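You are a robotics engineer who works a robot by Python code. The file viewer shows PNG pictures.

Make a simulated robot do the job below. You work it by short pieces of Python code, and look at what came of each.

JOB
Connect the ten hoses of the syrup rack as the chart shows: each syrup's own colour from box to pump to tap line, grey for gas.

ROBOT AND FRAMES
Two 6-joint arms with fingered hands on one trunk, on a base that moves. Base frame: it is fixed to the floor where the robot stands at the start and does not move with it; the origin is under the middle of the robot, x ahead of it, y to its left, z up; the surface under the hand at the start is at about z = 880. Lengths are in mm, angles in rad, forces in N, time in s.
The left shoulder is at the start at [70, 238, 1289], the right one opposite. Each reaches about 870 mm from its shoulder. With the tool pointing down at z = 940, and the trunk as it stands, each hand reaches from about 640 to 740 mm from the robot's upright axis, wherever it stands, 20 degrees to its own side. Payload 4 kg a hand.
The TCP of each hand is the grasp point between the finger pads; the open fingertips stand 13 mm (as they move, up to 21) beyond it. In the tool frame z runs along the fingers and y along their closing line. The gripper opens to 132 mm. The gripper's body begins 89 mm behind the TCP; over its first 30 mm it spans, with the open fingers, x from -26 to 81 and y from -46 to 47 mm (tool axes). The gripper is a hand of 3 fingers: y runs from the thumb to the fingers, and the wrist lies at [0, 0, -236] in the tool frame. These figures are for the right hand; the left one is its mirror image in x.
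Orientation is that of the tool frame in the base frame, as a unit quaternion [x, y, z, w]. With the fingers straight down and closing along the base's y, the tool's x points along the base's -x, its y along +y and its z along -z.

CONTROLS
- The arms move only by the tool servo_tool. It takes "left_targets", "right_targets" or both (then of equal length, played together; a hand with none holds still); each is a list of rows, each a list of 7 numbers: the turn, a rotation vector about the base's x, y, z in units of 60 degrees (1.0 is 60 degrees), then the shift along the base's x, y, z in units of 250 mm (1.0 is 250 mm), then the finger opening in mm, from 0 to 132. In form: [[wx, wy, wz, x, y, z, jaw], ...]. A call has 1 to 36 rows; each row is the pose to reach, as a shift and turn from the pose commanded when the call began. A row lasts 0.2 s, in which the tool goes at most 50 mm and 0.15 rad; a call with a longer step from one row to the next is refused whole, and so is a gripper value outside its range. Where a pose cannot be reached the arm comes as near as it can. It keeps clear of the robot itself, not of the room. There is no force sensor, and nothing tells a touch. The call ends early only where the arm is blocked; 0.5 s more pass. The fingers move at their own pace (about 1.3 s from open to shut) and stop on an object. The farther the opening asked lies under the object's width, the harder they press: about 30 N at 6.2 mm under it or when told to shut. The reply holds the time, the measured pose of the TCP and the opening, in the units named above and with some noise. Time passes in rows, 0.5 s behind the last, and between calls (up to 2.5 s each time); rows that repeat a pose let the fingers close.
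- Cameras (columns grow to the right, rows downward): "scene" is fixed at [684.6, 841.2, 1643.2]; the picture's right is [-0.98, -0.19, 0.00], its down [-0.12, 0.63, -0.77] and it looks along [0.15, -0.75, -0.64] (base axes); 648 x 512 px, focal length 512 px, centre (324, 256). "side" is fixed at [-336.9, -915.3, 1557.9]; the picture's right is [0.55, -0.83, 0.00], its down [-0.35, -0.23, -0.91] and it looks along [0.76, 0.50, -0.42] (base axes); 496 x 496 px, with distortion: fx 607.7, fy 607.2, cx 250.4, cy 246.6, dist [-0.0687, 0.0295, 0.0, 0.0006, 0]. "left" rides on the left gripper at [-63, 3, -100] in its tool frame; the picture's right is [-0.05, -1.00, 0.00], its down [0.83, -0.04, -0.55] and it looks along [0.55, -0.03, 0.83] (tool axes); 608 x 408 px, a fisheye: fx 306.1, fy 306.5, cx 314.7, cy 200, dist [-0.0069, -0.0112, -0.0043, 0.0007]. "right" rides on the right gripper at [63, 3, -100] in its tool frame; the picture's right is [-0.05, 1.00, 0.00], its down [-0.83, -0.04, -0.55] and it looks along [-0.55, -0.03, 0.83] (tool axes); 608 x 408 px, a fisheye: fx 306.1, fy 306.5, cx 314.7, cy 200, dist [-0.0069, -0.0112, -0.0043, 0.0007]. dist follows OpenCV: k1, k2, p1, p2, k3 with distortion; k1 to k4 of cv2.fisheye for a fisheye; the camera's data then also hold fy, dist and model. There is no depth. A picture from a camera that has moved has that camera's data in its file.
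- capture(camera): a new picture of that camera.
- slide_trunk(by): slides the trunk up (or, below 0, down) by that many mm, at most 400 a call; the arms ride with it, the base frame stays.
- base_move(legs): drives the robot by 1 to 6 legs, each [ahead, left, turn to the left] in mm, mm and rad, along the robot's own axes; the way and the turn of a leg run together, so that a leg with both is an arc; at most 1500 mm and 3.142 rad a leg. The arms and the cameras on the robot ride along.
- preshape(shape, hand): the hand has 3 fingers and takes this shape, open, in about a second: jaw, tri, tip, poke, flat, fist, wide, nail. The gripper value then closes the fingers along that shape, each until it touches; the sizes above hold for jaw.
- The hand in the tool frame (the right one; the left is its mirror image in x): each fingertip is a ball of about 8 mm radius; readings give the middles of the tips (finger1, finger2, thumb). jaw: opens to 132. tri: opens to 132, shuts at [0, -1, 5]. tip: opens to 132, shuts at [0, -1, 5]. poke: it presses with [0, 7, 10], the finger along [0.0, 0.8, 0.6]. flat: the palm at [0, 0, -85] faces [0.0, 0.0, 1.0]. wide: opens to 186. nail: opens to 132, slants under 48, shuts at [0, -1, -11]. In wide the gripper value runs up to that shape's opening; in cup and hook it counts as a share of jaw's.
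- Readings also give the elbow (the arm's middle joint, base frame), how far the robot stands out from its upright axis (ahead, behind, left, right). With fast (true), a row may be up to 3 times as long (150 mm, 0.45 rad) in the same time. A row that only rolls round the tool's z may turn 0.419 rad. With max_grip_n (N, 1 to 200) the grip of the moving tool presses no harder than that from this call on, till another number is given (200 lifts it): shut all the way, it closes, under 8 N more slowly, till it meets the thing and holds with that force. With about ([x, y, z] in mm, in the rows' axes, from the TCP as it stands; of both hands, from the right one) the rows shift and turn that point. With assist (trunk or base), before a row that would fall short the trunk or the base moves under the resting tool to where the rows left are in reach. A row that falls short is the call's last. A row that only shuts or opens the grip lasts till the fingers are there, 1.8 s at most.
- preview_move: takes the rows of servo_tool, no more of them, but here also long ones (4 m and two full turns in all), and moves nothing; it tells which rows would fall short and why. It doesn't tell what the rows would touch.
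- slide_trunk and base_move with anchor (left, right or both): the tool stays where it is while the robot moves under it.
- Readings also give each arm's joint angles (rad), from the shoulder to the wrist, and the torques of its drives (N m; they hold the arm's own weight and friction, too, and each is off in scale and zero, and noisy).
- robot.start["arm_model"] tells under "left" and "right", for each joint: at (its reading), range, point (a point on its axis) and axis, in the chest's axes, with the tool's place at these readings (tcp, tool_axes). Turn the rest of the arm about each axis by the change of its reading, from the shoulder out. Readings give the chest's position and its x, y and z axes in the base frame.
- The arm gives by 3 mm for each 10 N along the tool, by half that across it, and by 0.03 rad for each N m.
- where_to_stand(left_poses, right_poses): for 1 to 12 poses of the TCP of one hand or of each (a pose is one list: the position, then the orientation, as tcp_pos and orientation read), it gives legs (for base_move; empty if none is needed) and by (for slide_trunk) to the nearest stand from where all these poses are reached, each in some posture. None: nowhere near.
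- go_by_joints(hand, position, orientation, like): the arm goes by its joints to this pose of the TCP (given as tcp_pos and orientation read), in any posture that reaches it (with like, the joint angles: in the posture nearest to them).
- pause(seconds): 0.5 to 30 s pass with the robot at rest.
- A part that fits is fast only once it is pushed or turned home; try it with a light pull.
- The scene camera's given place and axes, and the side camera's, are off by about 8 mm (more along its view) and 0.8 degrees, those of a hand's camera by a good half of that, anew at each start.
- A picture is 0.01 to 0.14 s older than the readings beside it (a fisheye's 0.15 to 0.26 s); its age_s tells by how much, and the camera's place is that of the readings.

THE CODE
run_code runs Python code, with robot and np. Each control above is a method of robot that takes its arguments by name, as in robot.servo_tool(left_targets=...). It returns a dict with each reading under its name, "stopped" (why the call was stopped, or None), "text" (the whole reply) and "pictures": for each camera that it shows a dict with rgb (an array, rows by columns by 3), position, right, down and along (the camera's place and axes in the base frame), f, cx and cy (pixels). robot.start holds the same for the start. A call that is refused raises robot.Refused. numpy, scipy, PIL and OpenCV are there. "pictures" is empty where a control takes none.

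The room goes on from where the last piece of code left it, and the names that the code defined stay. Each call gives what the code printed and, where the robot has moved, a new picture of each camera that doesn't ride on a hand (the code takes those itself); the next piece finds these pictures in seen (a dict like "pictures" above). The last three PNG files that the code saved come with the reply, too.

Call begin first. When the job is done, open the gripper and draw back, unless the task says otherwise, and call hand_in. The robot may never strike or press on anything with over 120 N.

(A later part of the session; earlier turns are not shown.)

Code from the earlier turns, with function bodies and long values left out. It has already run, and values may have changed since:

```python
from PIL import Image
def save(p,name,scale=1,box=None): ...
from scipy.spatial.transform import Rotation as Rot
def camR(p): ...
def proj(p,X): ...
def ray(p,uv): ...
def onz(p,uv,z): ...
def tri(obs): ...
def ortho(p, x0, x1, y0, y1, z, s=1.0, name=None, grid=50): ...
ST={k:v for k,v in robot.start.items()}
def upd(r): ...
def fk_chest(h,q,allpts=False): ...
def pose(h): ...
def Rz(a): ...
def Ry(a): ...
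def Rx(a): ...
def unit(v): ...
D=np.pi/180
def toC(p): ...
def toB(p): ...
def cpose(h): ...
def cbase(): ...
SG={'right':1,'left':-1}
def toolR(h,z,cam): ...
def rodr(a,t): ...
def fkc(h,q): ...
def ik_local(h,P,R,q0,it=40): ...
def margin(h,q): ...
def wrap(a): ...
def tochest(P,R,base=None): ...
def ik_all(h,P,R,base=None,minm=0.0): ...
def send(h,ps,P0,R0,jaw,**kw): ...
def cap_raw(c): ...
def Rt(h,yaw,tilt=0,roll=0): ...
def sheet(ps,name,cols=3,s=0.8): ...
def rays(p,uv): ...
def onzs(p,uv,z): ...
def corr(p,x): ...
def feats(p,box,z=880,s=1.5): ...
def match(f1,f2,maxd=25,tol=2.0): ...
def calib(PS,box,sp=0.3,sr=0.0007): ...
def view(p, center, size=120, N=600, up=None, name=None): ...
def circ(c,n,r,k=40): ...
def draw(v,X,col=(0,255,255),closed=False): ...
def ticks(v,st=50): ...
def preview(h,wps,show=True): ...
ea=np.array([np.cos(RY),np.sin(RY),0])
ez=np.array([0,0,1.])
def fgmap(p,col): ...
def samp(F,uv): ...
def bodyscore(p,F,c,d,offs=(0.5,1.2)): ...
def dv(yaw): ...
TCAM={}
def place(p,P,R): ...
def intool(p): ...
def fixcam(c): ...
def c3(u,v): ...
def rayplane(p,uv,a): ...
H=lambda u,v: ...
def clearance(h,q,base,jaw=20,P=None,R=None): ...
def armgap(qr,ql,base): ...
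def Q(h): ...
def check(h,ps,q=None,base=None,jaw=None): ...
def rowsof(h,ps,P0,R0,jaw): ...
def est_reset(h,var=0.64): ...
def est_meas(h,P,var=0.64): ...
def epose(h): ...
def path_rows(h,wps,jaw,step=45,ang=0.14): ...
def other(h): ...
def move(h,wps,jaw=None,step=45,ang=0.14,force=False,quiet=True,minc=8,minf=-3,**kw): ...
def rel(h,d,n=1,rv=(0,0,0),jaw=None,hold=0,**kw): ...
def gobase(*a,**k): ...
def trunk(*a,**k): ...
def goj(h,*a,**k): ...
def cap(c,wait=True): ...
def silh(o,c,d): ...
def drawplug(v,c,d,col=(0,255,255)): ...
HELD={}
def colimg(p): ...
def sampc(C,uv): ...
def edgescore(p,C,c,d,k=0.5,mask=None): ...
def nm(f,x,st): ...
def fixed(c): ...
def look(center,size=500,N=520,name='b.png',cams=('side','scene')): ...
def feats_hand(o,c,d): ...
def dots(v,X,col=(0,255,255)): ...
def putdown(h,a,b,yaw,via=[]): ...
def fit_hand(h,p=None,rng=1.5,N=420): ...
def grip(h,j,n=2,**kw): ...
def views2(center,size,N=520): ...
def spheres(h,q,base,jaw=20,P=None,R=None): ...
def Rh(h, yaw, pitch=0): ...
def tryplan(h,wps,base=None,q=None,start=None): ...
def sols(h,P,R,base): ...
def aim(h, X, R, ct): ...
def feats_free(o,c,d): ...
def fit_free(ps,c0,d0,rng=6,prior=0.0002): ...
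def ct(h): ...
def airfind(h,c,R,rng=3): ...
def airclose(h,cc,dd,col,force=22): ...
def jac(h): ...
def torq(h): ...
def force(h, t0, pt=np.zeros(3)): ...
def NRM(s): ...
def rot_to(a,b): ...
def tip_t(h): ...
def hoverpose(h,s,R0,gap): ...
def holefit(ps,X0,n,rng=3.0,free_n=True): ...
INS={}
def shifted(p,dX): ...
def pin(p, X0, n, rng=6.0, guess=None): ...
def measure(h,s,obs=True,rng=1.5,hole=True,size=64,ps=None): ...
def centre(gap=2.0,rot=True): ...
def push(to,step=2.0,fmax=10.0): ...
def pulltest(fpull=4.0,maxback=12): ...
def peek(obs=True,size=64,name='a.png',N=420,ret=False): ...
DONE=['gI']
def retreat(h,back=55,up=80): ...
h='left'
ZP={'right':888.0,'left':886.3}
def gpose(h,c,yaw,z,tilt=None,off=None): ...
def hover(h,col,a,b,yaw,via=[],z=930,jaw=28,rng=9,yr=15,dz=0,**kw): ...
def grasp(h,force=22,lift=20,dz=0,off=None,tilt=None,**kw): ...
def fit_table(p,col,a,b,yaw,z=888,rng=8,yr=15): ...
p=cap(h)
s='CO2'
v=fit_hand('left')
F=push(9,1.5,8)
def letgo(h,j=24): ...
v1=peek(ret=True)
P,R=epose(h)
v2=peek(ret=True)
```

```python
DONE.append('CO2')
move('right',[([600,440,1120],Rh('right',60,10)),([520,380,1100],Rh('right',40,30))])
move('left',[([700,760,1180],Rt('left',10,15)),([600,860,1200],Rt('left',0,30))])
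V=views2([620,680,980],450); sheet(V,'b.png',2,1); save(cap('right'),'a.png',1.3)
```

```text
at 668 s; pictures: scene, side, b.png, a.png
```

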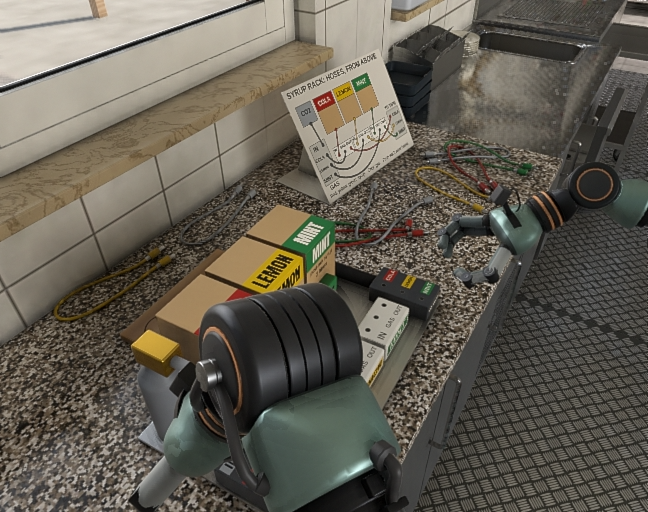

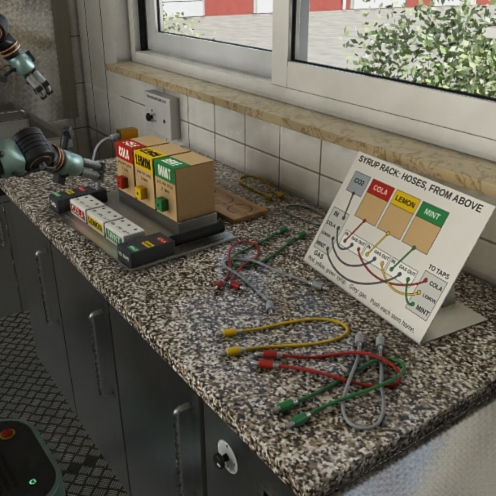

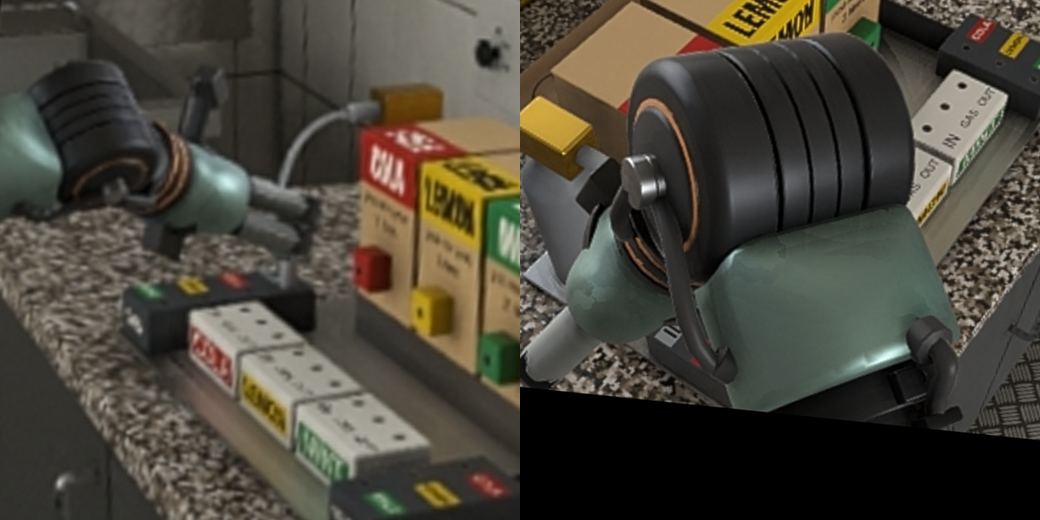

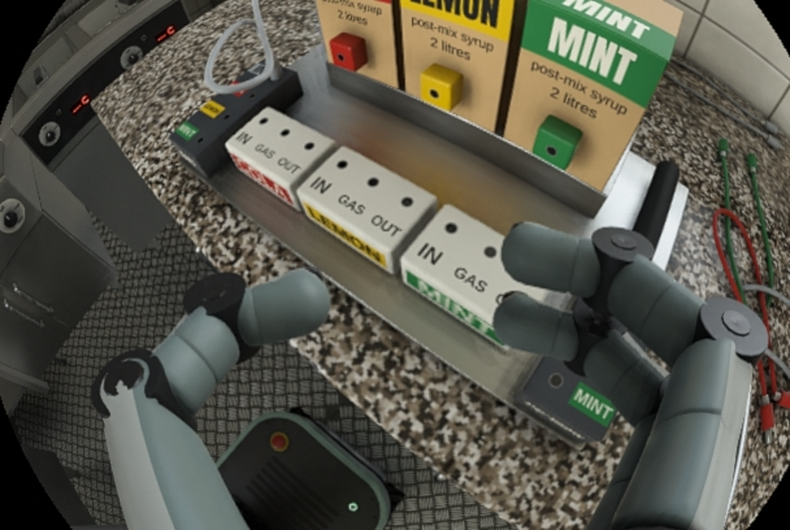

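```python
TCAM['left']['position']=TCAM['left']['position']+np.array([0,0,-1.7]); ZP['left']=888.0
gobase(40,500,0)
move('left',[([480,820,1120],Rt('left',90,0)),([470,800,1100],Rt('left',180,-20))],jaw=44)
gobase(40,300,0)
move('left',[([480,480,1120],Rh('left',-40,35)),([480,420,1100],Rh('left',-55,10))],quiet=False)
h='right'
move(h,[([520,80,1060],Rt(h,180,-20)),([540,50,1020],Rt(h,-90,0))],jaw=100)
gobase(150,300,0)
move(h,[([690,60,1010],Rt(h,0,0))])
p=cap(h); ortho(p,560,1080,-200,260,886,2.0,'a.png')
```

```text
base [ 38. 498.] 0.0 1491
Traceback (most recent call last):
  File "code83", line 4, in <module>
    move('left',[([480,820,1120],Rt('left',90,0)),([470,800,1100],Rt('left',180,-20))],jaw=44)
    ~~~~^^^^^^^^^^^^^^^^^^^^^^^^^^^^^^^^^^^^^^^^^^^^^^^^^^^^^^^^^^^^^^^^^^^^^^^^^^^^^^^^^^^^^^
  File "code28", line 24, in move
    if mm<0.0: raise Exception(f'path out of reach: margin {mm} at {j}/{len(ps)} q {np.round(q,2).tolist()}')
               ^^^^^^^^^^^^^^^^^^^^^^^^^^^^^^^^^^^^^^^^^^^^^^^^^^^^^^^^^^^^^^^^^^^^^^^^^^^^^^^^^^^^^^^^^^^^^^
Exception: path out of reach: margin -0.14026129800404608 at 0.15771762391321292/24 q [-0.12, 0.43, 0.0, 2.23, 0.39, -1.72, 1.83]
at 670 s; pictures: scene, side
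```

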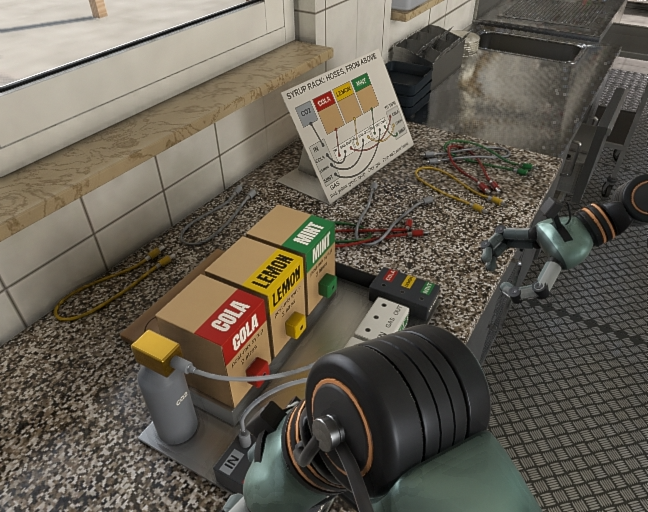

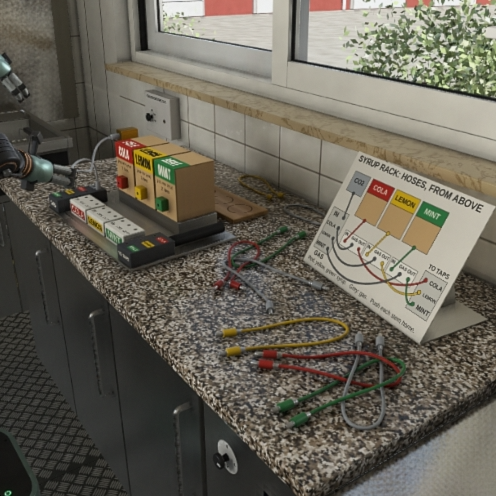

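```python
def fkw(h,q,base=None):
    b=cbase() if base is None else base; Pc,Rc,_,_=fkc(h,q); Rb=Rz(b[2]); return Rb@Pc+np.array([b[0],b[1],b[3]])+Rb@np.array([3.5,0,0]),Rb@Rc
def jwps(h,P,R,pick=None,q0=None,show=False):
    q0=Q(h) if q0 is None else q0; S=ik_all(h,P,R,minm=0.02)
    if pick is not None: S=[q for q in S if pick(q)]
    if not S: raise Exception('no posture')
    q1=min(S,key=lambda q:np.abs(q-q0).sum()); n=int(np.abs(q1-q0).max()/0.1)+2; W=[]
    off=epose(h)[0]-fkw(h,Q(h))[0]
    for t in np.linspace(0,1,n)[1:-1]:
        Pp,Rr=fkw(h,q0+(q1-q0)*t); W.append((Pp+off*(1-t),Rr))
    W.append((np.asarray(P,float),R))
    if show: print(np.round(q1,2).tolist(),np.array([w[0] for w in W[::max(1,n//6)]]))
    return W,q1
def movej(h,P,R,pick=None,**kw):
    W,q1=jwps(h,P,R,pick); kw.setdefault('minc',25); kw.setdefault('minf',25); r=move(h,W,**kw)
    if np.abs(Q(h)-q1).max()>0.3: print('other posture',np.round(Q(h),2).tolist())
    return r
print(epose('left')[0],np.round(Q('left'),2).tolist())
gobase(0,300,0)
movej('left',[440,420,1120],Rh('left',-55,10),jaw=44,quiet=False)
h='right'
movej(h,[500,60,1030],Rt(h,0,0),jaw=100,quiet=False)
gobase(150,300,0)
move(h,[([690,60,1010],Rt(h,0,0))])
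p=cap(h); ortho(p,560,1080,-200,260,886,2.0,'a.png')
```

```text
[ 530.2  860.9 1201. ] [0.01, 0.95, 0.0, 2.22, 0.78, -1.49, -1.05]
base [ -0.  298.4] -0.003 1490
left at [ 439.5  419.2 1121.4] err [-0.5 -0.8  1.4] 0.003 gap 42.4 q [-0.36, 0.32, 0.0, 1.94, 1.65, -0.86, 0.13] [(243.1, 'counter', 'hand'), (197.2, 'pumps', 'finger')]
right at [ 499.4   59.9 1029.6] err [-0.6 -0.1 -0.4] 0.003 gap 99.3 q [0.29, 0.0, 0.0, 1.62, 0.0, -1.9, -1.57] [(203.9, 'counter', 'cam'), (92.5, 'counter', 'finger')]
base [152.6 296. ] -0.003 1492
at 690 s; pictures: scene, side, a.png
```

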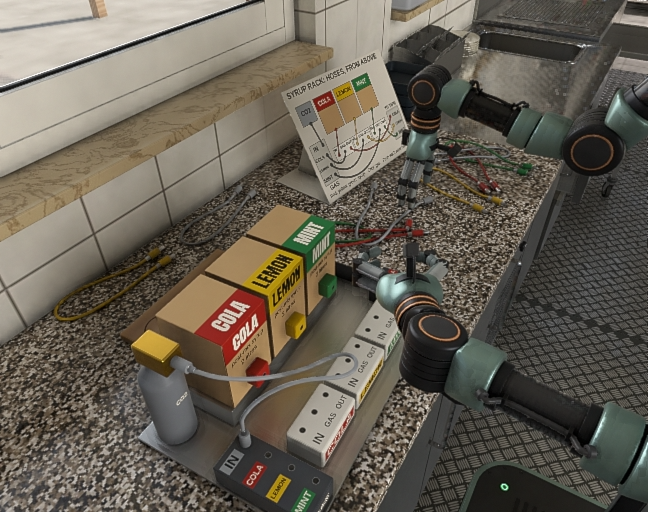

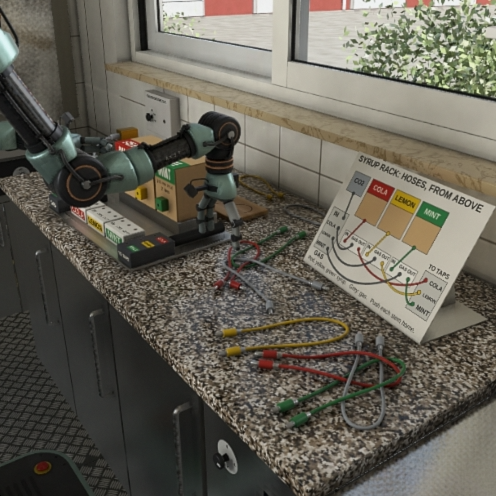

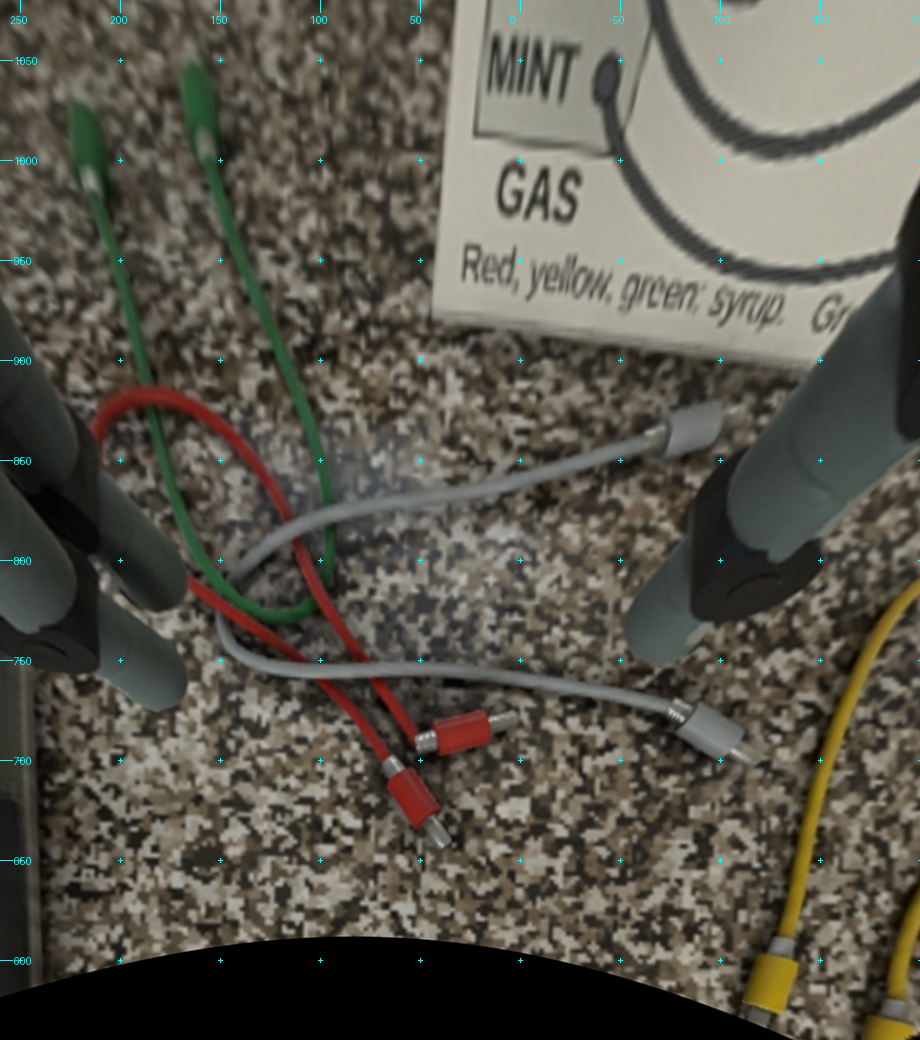

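```python
def thumbpush(h,p0,p1,yaw,jaw=70,z=897.5,via=[]):
    R=Rt(h,yaw,0); off=R@np.array([0,-(jaw/2+9),0]); A=np.r_[p0,0]-off; B=np.r_[p1,0]-off
    move(h,via+[([A[0],A[1],950],R)],jaw=jaw); cap(h); t0=torq(h)
    move(h,[([A[0],A[1],z+12],R)],step=20); move(h,[([A[0],A[1],z],R)],step=6); F=force(h,t0); print('Fz',F,cpose(h)[0][2])
    if F[2]<-6: rel(h,[0,0,40],2); raise Exception('landed on something')
    move(h,[([B[0],B[1],z],R)],step=8); upd(robot.pause(seconds=0.5)); back=unit(A-B)*6
    move(h,[([B[0]+back[0],B[1]+back[1],z+5],R),([B[0]+back[0],B[1]+back[1],975],R)],step=15)
thumbpush(h,(688,30),(650,85),115,via=[([670,40,990],Rt(h,-90)),([660,20,990],Rt(h,180))])
move(h,[([670,80,985],Rt(h,200,0))],jaw=100)
p=cap(h); ortho(p,580,800,-60,200,888,3.0,'a.png',20)
```

```text
Fz [ 0.4  0.1 -0.8] 898.5999999999999
at 707 s; pictures: scene, side, a.png
```

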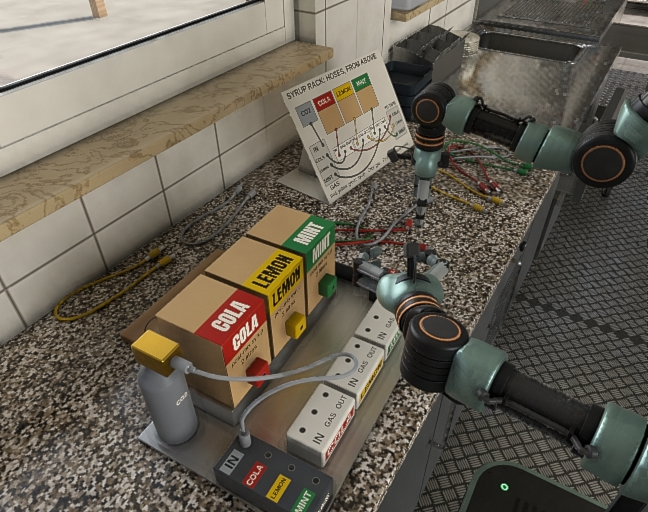

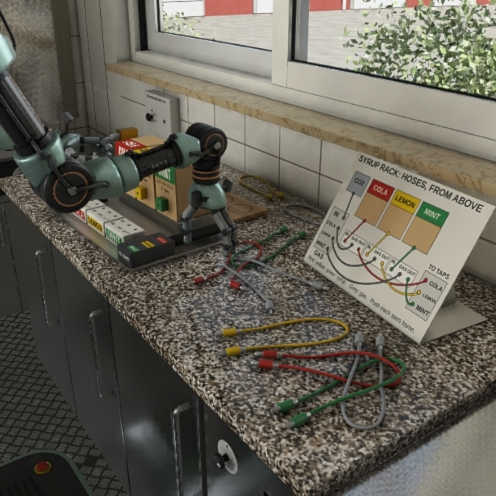

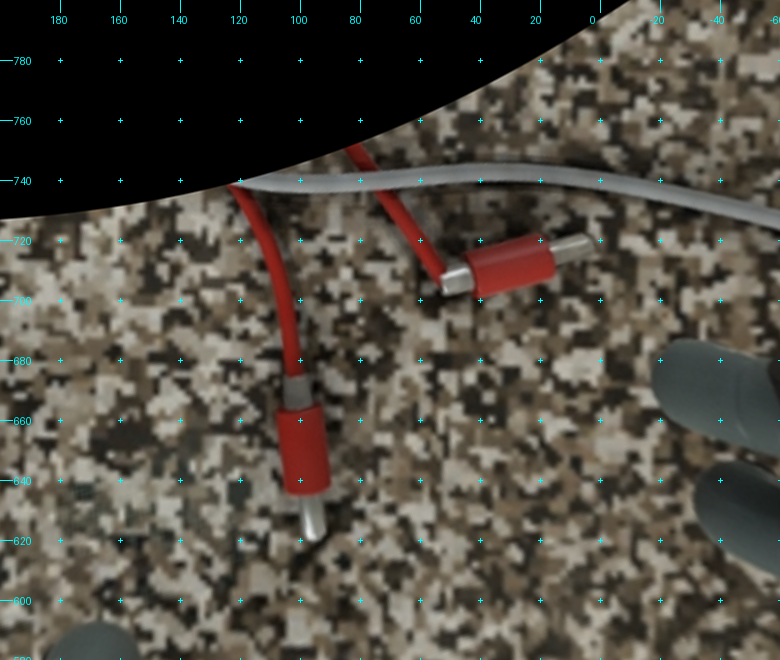

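```python
hover(h,'r',650,99,187,rng=4.5,yr=7.5)
Image.fromarray(grasp(h)).save('a.png')
```

```text
plug [651.5  98.9 888. ] yaw 187.4 score 0.86
plug [652.2  98.1 888. ] yaw 187.3 score 0.82
plug [651.1  99.  888. ] yaw 187.1 score 0.8
corr [-0.8  0.9  0. ] c_t [-6.  -0.  -7.4]
right held c [-7.2 -1.8 -8. ] yaw -2.9 pitch -1.9 shift [ 1.2 -1.4 -2.8  5. ] score 0.5 y [9.9, 10.5, -14.1]
at 717 s; pictures: scene, side, a.png
```

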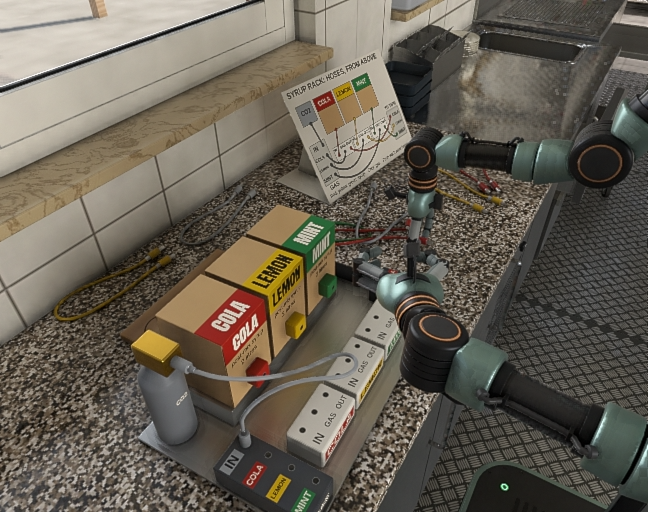

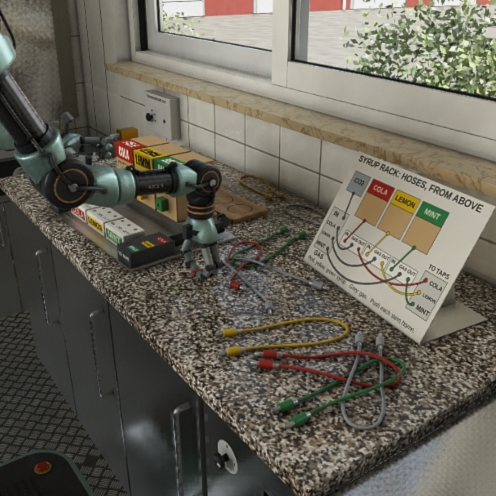

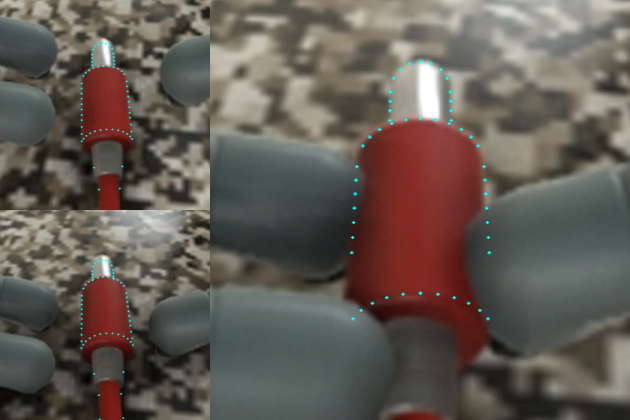

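```python
move(h,[([670,80,950],Rt(h,230,0)),([700,60,990],Rt(h,300,10)),([740,80,1060],Rt(h,350,35)),([760,100,1200],Rt(h,360,70))],step=15,ang=0.1,quiet=False)
v=fit_hand(h); sheet([v],'c.png',1,0.8); V=views2([760,100,1030],560); sheet(V,'b.png',2,1)
```

```text
Traceback (most recent call last):
  File "code87", line 2, in <module>
    move(h,[([670,80,950],Rt(h,230,0)),([700,60,990],Rt(h,300,10)),([740,80,1060],Rt(h,350,35)),([760,100,1200],Rt(h,360,70))],step=15,ang=0.1,quiet=False)
    ~~~~^^^^^^^^^^^^^^^^^^^^^^^^^^^^^^^^^^^^^^^^^^^^^^^^^^^^^^^^^^^^^^^^^^^^^^^^^^^^^^^^^^^^^^^^^^^^^^^^^^^^^^^^^^^^^^^^^^^^^^^^^^^^^^^^^^^^^^^^^^^^^^^^^^^
  File "code28", line 34, in move
    if 'every row is in reach' not in r: raise Exception(r['text'][:420])
                                         ^^^^^^^^^^^^^^^^^^^^^^^^^^^^^^^^
Exception: right hand would fall short: row 11, 12, 13, 14, 15, 16, 17 (row 11: the arm would meet the robot's body; short by 12.0 mm and 0.052 rad; the last pose is in reach with the trunk moved by -300.0 mm; with assist the robot looks for a place from which the rows are in reach)
right fingertips at the last pose, as now bent (base frame): [[738.0, -153.0, 1192.0], [747.0, -154.0, 1215.0], [733.0, -176.0, 1204.0]]
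at 725 s; pictures: scene, side
```

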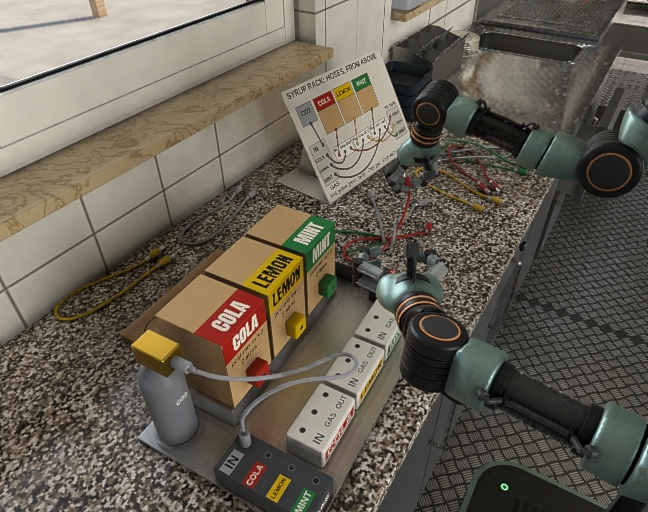

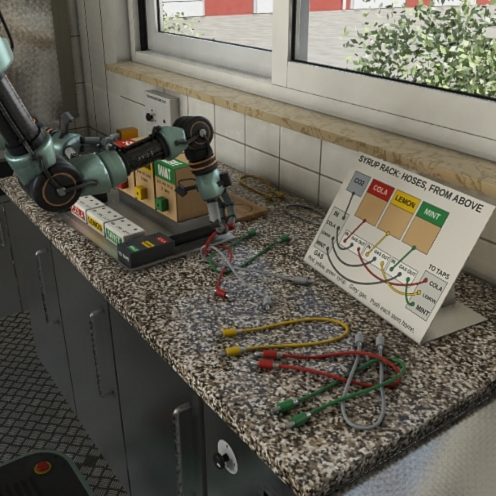

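```python
move(h,[([740,80,1060],Rt(h,365,35)),([760,100,1200],Rt(h,385,70))],step=15,ang=0.1,quiet=False)
v=fit_hand(h); sheet([v],'c.png',1,0.8); V=views2([760,100,1030],560); sheet(V,'b.png',2,1)
```

```text
right at [ 758.9   99.2 1200.7] err [-1.1 -0.8  0.7] 0.007 gap 6.5 q [0.02, 0.25, 0.0, 1.98, 0.7, -0.83, -1.98] [(177.9, 'taps', 'cam'), (134.4, 'counter', 'finger')]
right held c [-6.1 -2.  -8.3] yaw -2.7 pitch -5.9 shift [-1.1 -0.3  0.2  4. ] score 0.49 y [9.8, 10.8, -14.1]
at 732 s; pictures: scene, side, c.png, b.png
```

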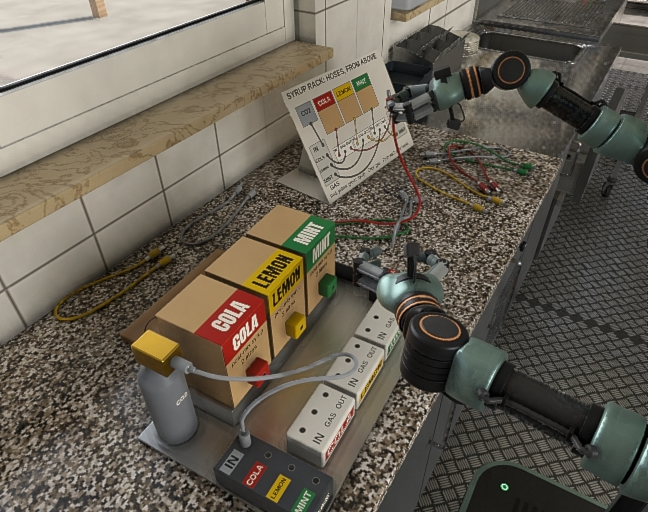

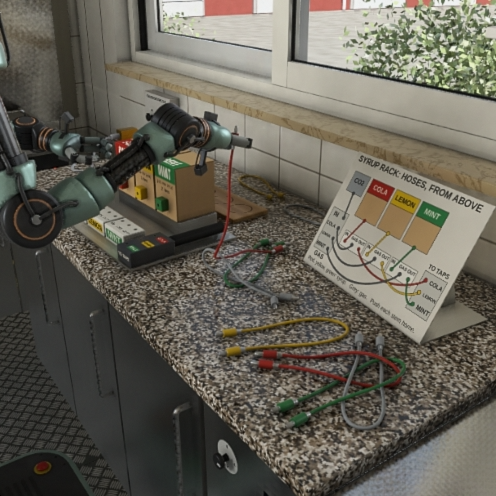

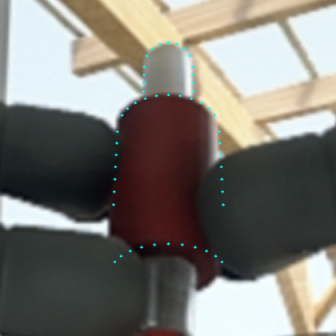

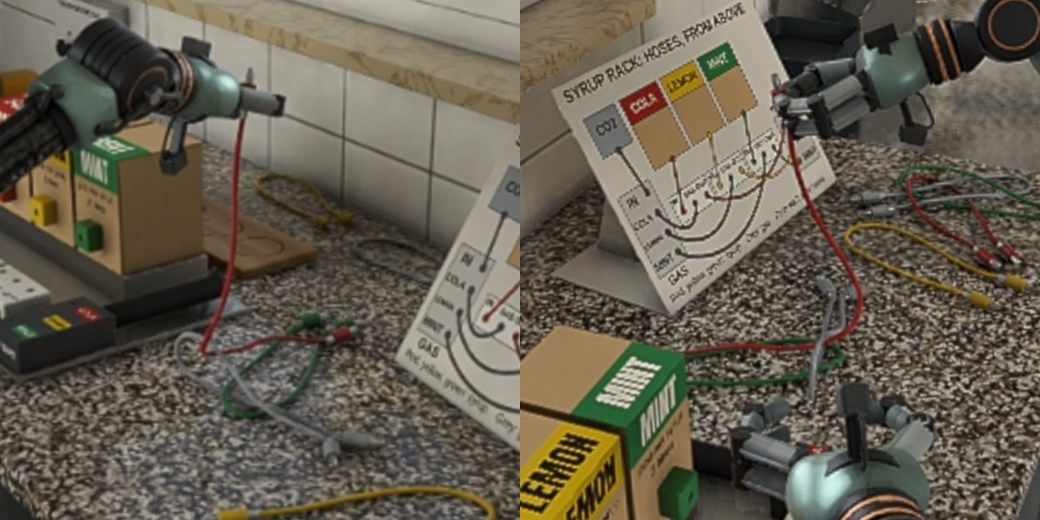

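```python
move(h,[([780,110,1280],Rt(h,385,95)),([780,110,1480],Rt(h,390,98))],step=15,ang=0.1,quiet=False); upd(robot.pause(seconds=1))
v=fit_hand(h); sheet([v],'c.png',1,0.8); V=views2([760,100,1030],560); sheet(V,'b.png',2,1)
```

```text
right at [ 782.2  111.5 1480. ] err [ 2.2  1.5 -0. ] 0.005 gap 6.2 q [0.37, 0.37, 0.0, 2.12, 0.88, -0.74, -1.79] [(274.5, 'counter', 'upper'), (244.9, 'boxes', 'finger')]
right held c [-6.2 -1.9 -8.2] yaw -2.1 pitch -4.5 shift [ 0.1  0.   0.6 -1.4] score 0.48 y [9.8, 10.8, -14.1]
at 742 s; pictures: scene, side, c.png, b.png
```

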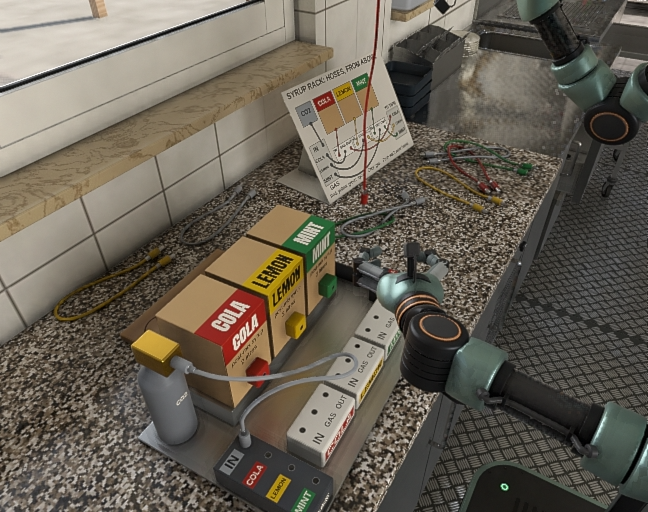

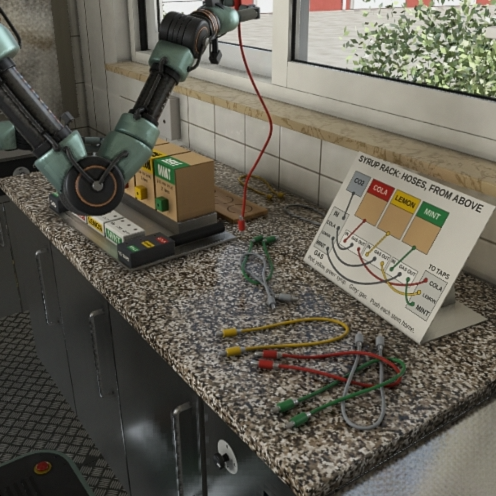

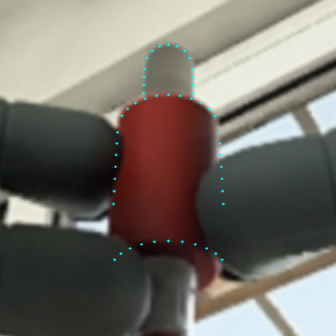

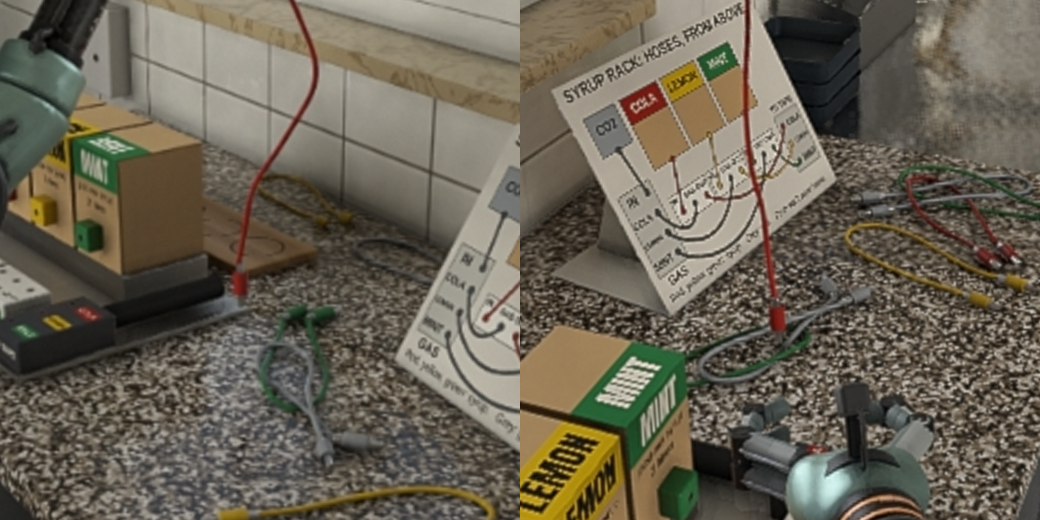

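```python
move('right',[([650,140,1490],Rt('right',70,92))],step=15,ang=0.08)
gobase(110,150,0,anchor='right')
move('left',[([560,260,1040],Rh('left',-55,5))],step=25); upd(robot.pause(seconds=2))
def findhang(X0=[650,140,1020]):
    p=cap('left'); vs=[ticks(view(q,np.array(X0,float),260,420,up=ez)) for q in(p,fixed('side'),fixed('scene'))]; sheet(vs,'a.png',3,1); return vs
FV=findhang()
```

```text
base [109.  152.3] 0.003 1492
at 759 s; pictures: scene, side, a.png
```

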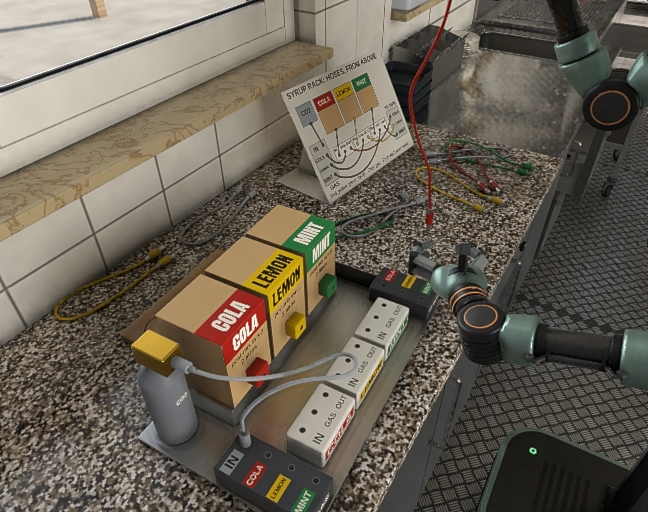

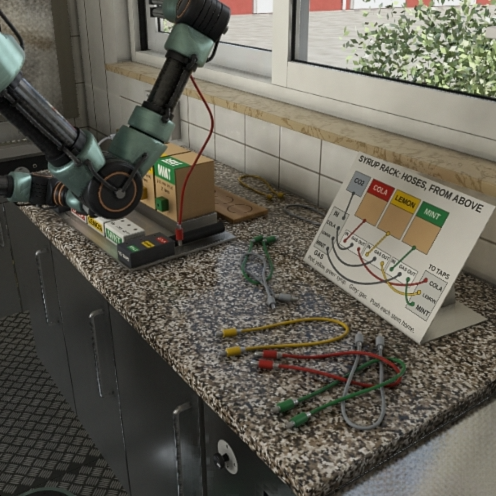

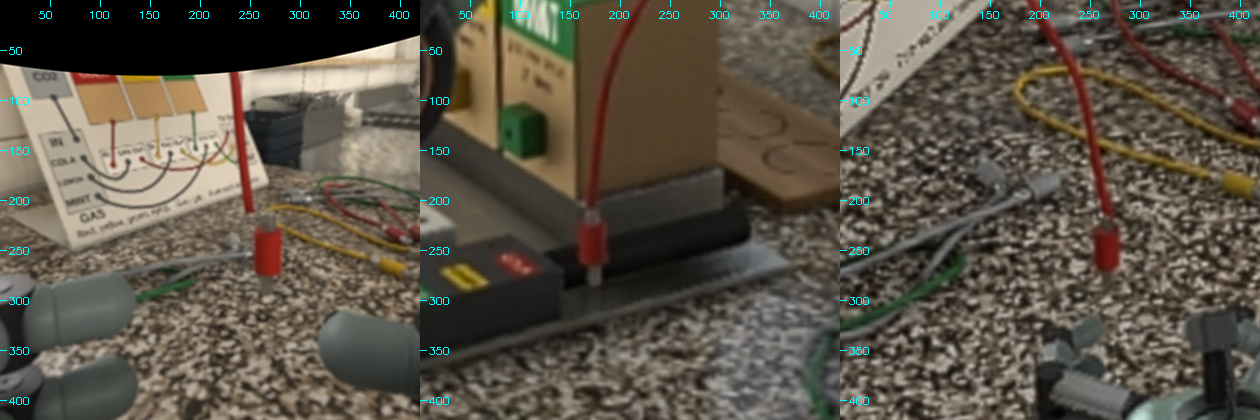

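```python
X,e=tri([(FV[0],np.array([268.,251])),(FV[1],np.array([173.,243])),(FV[2],np.array([266.,249]))]); print(X,e)
def swing(h,X,n=4):
    ps=[]
    for i in range(n): ps.append(cap(h))
    vs=[view(q,X,60,240,up=ez) for q in ps]; return vs
upd(robot.pause(seconds=10)); h='left'; R=Rh(h,-55,5)
move(h,[(aim(h,X,R,[-10,0,45]),R)],step=20)
sheet(swing(h,X,5),'a.png',5,1)
```

```text
[ 615.5  136.2 1001.2] [array([-6.8, -2.1]), array([-8.4,  8.3]), array([-1.4, -7.3])]
at 779 s; pictures: scene, side, a.png
```

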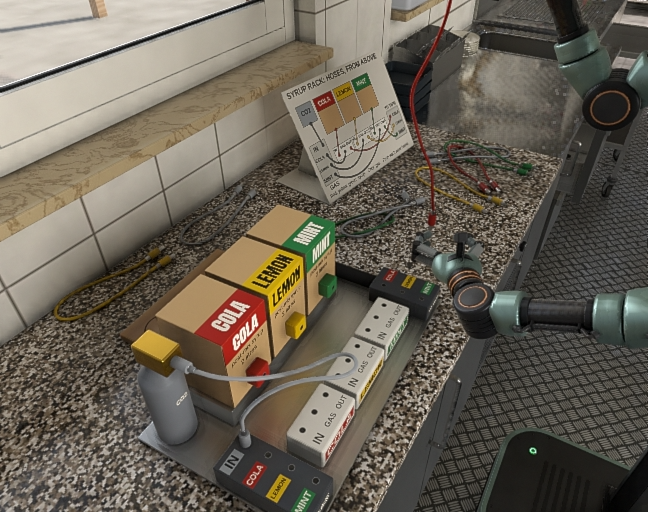

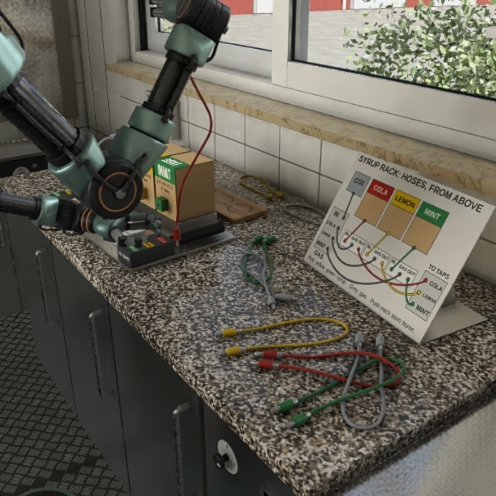

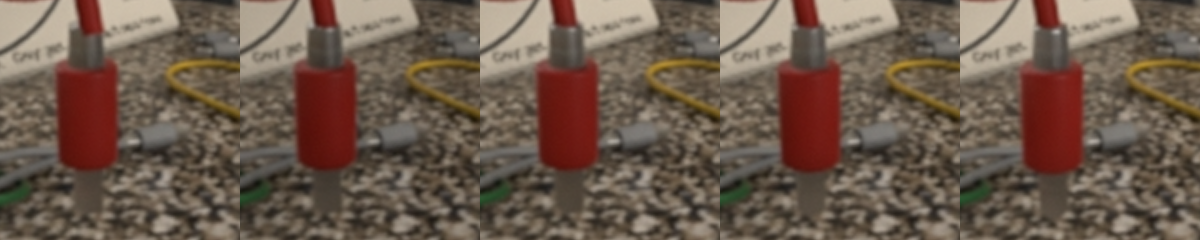

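```python
def track(h,X,col,n=8,rng=14):
    out=[]
    for i in range(n):
        upd(robot.pause(seconds=0.5+0.17*(i%4))); p=cap(h,wait=False); F=fgmap(p,col); C=colimg(p); v=unit(X-p['position']); a1=unit(np.cross(v,ez)); a2=np.cross(a1,v)
        def f(x):
            c=X+x[0]*a1+x[1]*a2; Xs,Nn,W=feats_free(p['position'],c,-ez); e=np.linalg.norm(sampc(C,proj(p,Xs+0.6*Nn))-sampc(C,proj(p,Xs-0.6*Nn)),axis=1)
            return -(W*e/(e+25)).sum()/W.sum()-(0.6 if col!='e' else 0.2)*bodyscore(p,F,c,-ez,(0.8,2))
        x,s=nm(f,min([(i,j) for i in np.arange(-rng,rng+1,1.5) for j in np.arange(-7.5,8,1.5)],key=f),[1,1]); out.append((round(ST['clock'],2),*np.round(x,1).tolist(),round(s,2)))
    print(out); return out
track(h,X,'r');
```

```text
[(781.0, -7.3, 1.9, np.float64(1.05)), (782.7, -7.2, 1.8, np.float64(1.05)), (783.5, -7.1, 1.8, np.float64(1.04)), (785.4, -7.3, 1.8, np.float64(1.05)), (785.9, -7.2, 1.8, np.float64(1.04)), (788.9, -7.0, 1.7, np.float64(1.04)), (790.7, -7.1, 1.8, np.float64(1.04)), (792.0, -7.3, 1.8, np.float64(1.05))]
at 792 s; pictures: scene, side
```

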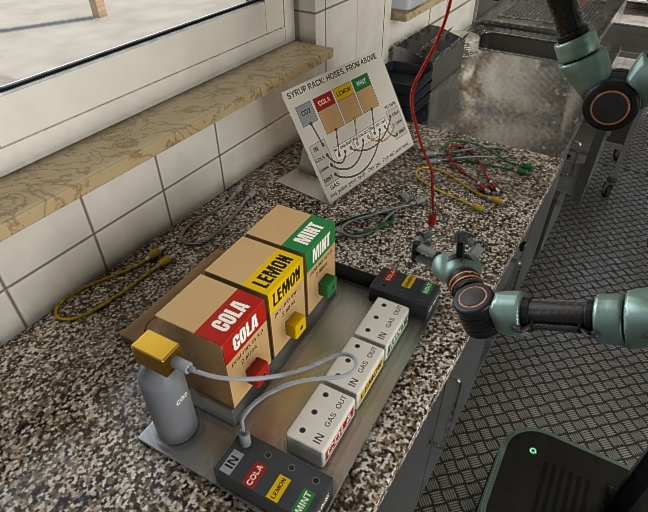

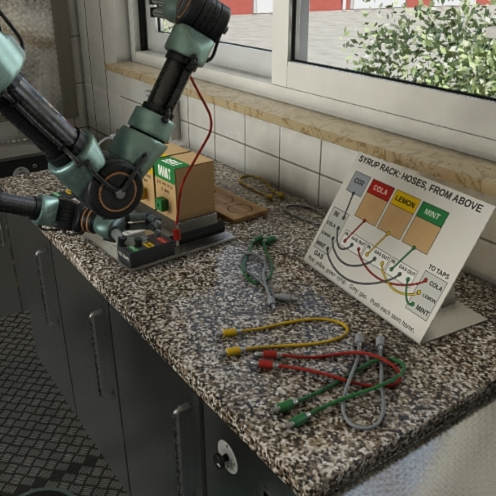

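```python
def fit2d(p,X,col,rng=10,d=-ez):
    F=fgmap(p,col); C=colimg(p); v=unit(X-p['position']); a1=unit(np.cross(v,ez)); a2=np.cross(a1,v)
    def f(x,k=0.5):
        c=X+x[0]*a1+x[1]*a2; Xs,Nn,W=feats_free(p['position'],c,d); e=np.linalg.norm(sampc(C,proj(p,Xs+k*Nn))-sampc(C,proj(p,Xs-k*Nn)),axis=1)
        return -(W*e/(e+25)).sum()/W.sum()-(0.6 if col!='e' else 0.2)*bodyscore(p,F,c,d,(k,2.4*k))+(0.003 if rng<=3 else 0.0003)*(x[0]**2+x[1]**2)
    g=np.arange(-rng,rng+.1,1.25); x,s=max([nm(f,x,[.7,.7]) for x in sorted([(i,j) for i in g for j in g],key=lambda x:f(x,0.8))[:3]],key=lambda r:r[1])
    return proj(p,X+x[0]*a1+x[1]*a2)[0],s
def airfind(h,X,col,R,rng=10):
    obs=[]; s=-SG[h]
    for k,ctt in enumerate([(-12*s,0,45),(40*s,0,28),(-18*s,40,35),(-18*s,-40,35),(6*s,0,-7)]):
        if k==4: move(h,[(aim(h,X,R,[0,0,40]),R),(aim(h,X,R,[6*s,0,20]),R)],step=20,jaw=30)
        move(h,[(aim(h,X,R,ctt),R)],step=20 if k<4 else 10); p=cap(h); uv,sc=fit2d(p,X,col,rng if k<2 else 3.75 if k<4 else 2.5); obs.append((p,uv))
        if k==0: v=ray(p,uv); X=p['position']+v*((X-p['position'])@v)
        else: X,e=tri(obs)
    # refit with the final range, then trust the last view across its ray
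    obs=[(p,fit2d(p,X,col,2.5)[0]) for p,_ in obs]; X,e=tri(obs); p,uv=obs[-1]; v=ray(p,uv); X=p['position']+v*((X-p['position'])@v)
    vs=[]
    for q,_ in obs: w=view(q,X,64,280,up=ez); dots(w,feats_free(q['position'],X,-ez)[0]); vs.append(w)
    sheet(vs,'a.png',5,1); P,R_=p['tcp']; print('X',X,np.array(e).tolist(),'in tool',R_.T@(X-P)); return R_.T@(X-P),R_.T@(-ez)
def airclose(h,cc,dd,col,force=22,cx=6.0,cz=-7.3):
    P,R_=epose(h); dt=cc-np.array([-cx*SG[h],-1,cz]); rel(h,R_@dt); HELD[h]=(cc-dt,dd,col)
    v0=view(intool(cap(h)),HELD[h][0]+5*HELD[h][1],50,420,up=HELD[h][1])
    grip(h,0,max_grip_n=5); grip(h,0,max_grip_n=force); v2=fit_hand(h,rng=2)
    sheet([v0,v2],'b.png',2,0.9)
cc,dd=airfind(h,X,'r',R)
```

```text
X [ 622.1  138.8 1000.9] [[-0.2, 0.8], [1.1, 2.1], [-0.2, -0.0], [-0.8, -1.4], [-0.1, -2.3]] in tool [ 6.6  0.2 -9.3]
at 808 s; pictures: scene, side, a.png
```

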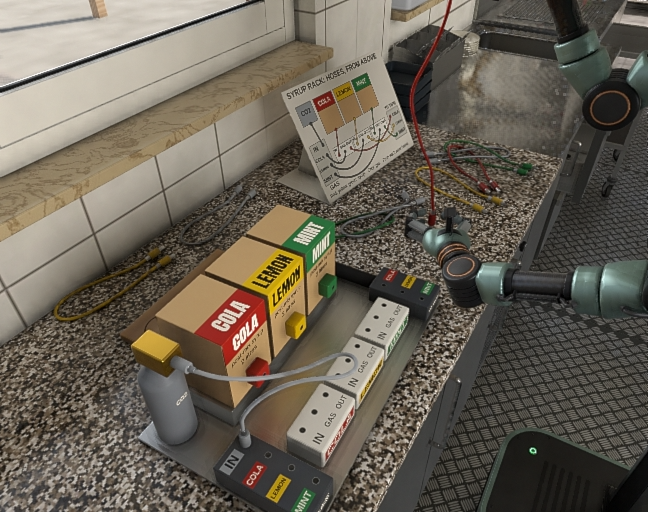

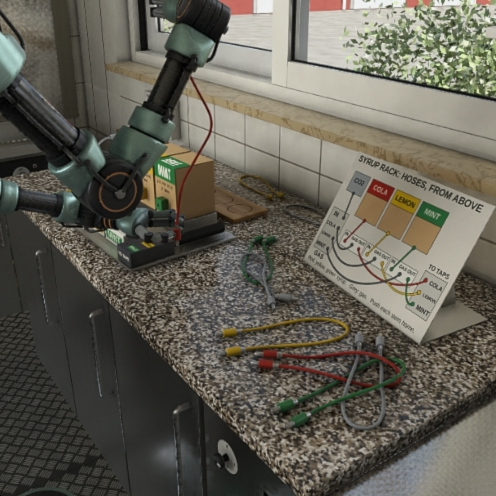

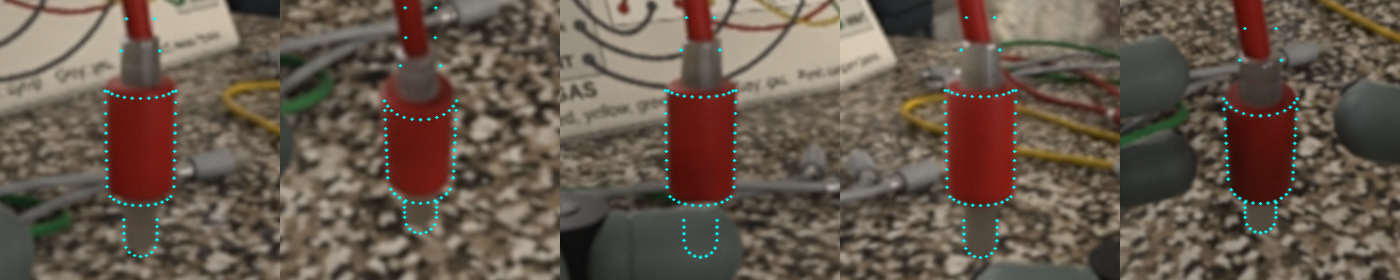

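```python
airclose(h,cc,dd,'r')
h='right'
def Rroll(h,yaw,roll,pitch=0):
    # level hand pointing to yaw; roll=0 camera on top; positive roll turns the camera (hose side) to the hand's left
    R=Rh(h,yaw,pitch); return Rot.from_rotvec(-R[:,2]*roll*D).as_matrix()@R
wps=[([640,60,1400],Rroll(h,55,150)),([640,0,1280],Rroll(h,40,90,10)),([620,-20,1150],Rroll(h,38,40,10)),([600,-20,1080],Rh(h,35,5))]
tryplan(h,wps)
```

```text
left held c [ 7.6  1.  -7.1] yaw -0.9 pitch 5.2 shift [ 1.6 -2.1  0.8 -0.1] score 0.22 y [0.8, 0.8, -4.2]
right margin 0.28 jump 0.15 [-0.35, 0.24, 0.0, 1.73, 1.94, -0.57, -0.22] [(166.5, 'counter', 'fore'), (161.0, 'counter', 'finger')]
at 814 s; pictures: scene, side, b.png
```

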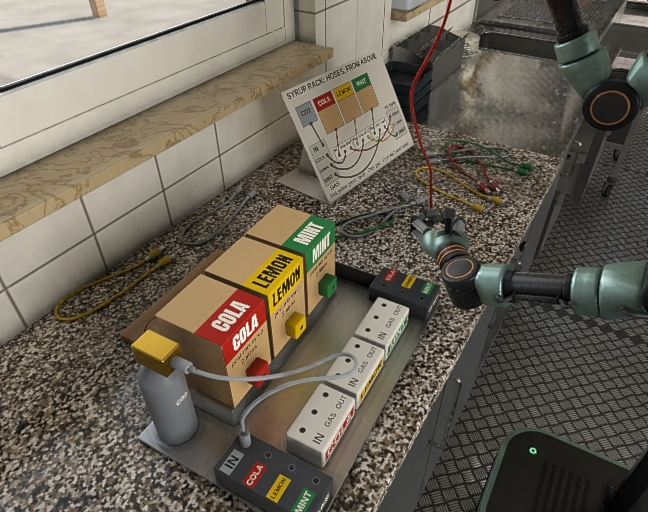

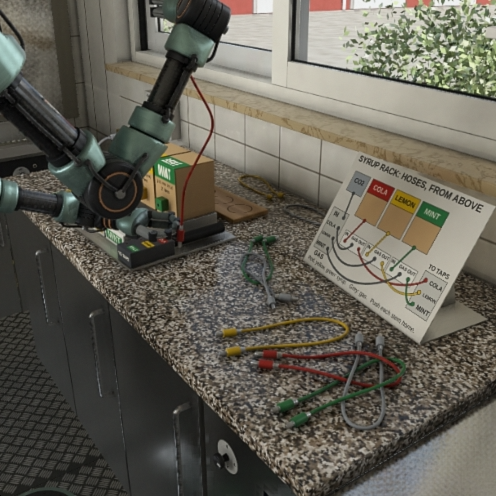

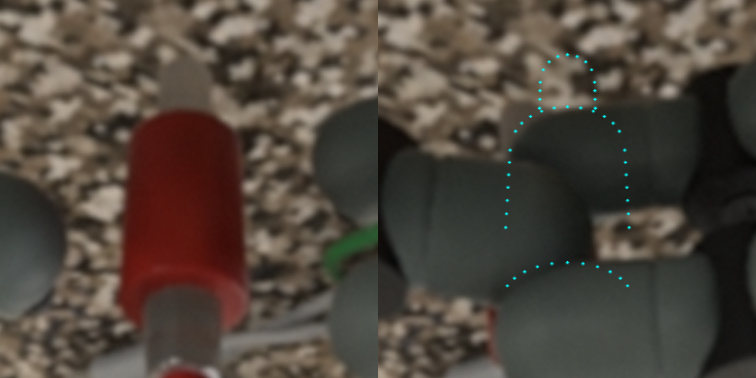

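```python
h='left'; P,R_=epose(h); X=P+R_@np.array([6,-1,-7.3])
move(h,[(P-35*R_[:,2],None)],step=5); grip(h,44,3); upd(robot.pause(seconds=15))
cc,dd=airfind(h,X,'r',R,rng=5)
def airclose(h,cc,dd,col,force=22,cx=5.5,cz=-10.0):
    P,R_=epose(h); dt=cc-np.array([-cx*SG[h],-1,cz]); rel(h,R_@dt); HELD[h]=(cc-dt,dd,col)
    grip(h,21,3)
    v0=view(intool(cap(h)),HELD[h][0]+5*HELD[h][1],50,420,up=HELD[h][1]); dots(v0,feats_hand(v0['position'],HELD[h][0],dd)[0])
    grip(h,0,max_grip_n=5); v1=fit_hand(h,rng=2); vs=[v0,v1]
    if ST[h+'_finger_gap']>5: grip(h,0,max_grip_n=force); vs.append(fit_hand(h,rng=1))
    sheet(vs,'b.png',3,0.9)
airclose(h,cc,dd,'r')
```

```text
X [ 621.3  137.2 1001.1] [[1.0, -1.0], [0.4, -1.1], [-0.8, 2.1], [0.3, -0.6], [-1.2, 1.1]] in tool [ 5.4 -0.7 -6.6]
left held c [  4.9  -0.9 -10.6] yaw -8.2 pitch -2.1 shift [-0.6 -0.8  8.3  6.8] score 0.51 y [12.7, 12.5, -14.9]
left held c [  4.7  -0.6 -10.6] yaw -6.8 pitch -1.9 shift [-0.2 -0.2 -1.3 -0.1] score 0.49 y [12.1, 11.9, -13.2]
at 850 s; pictures: scene, side, a.png, b.png
```

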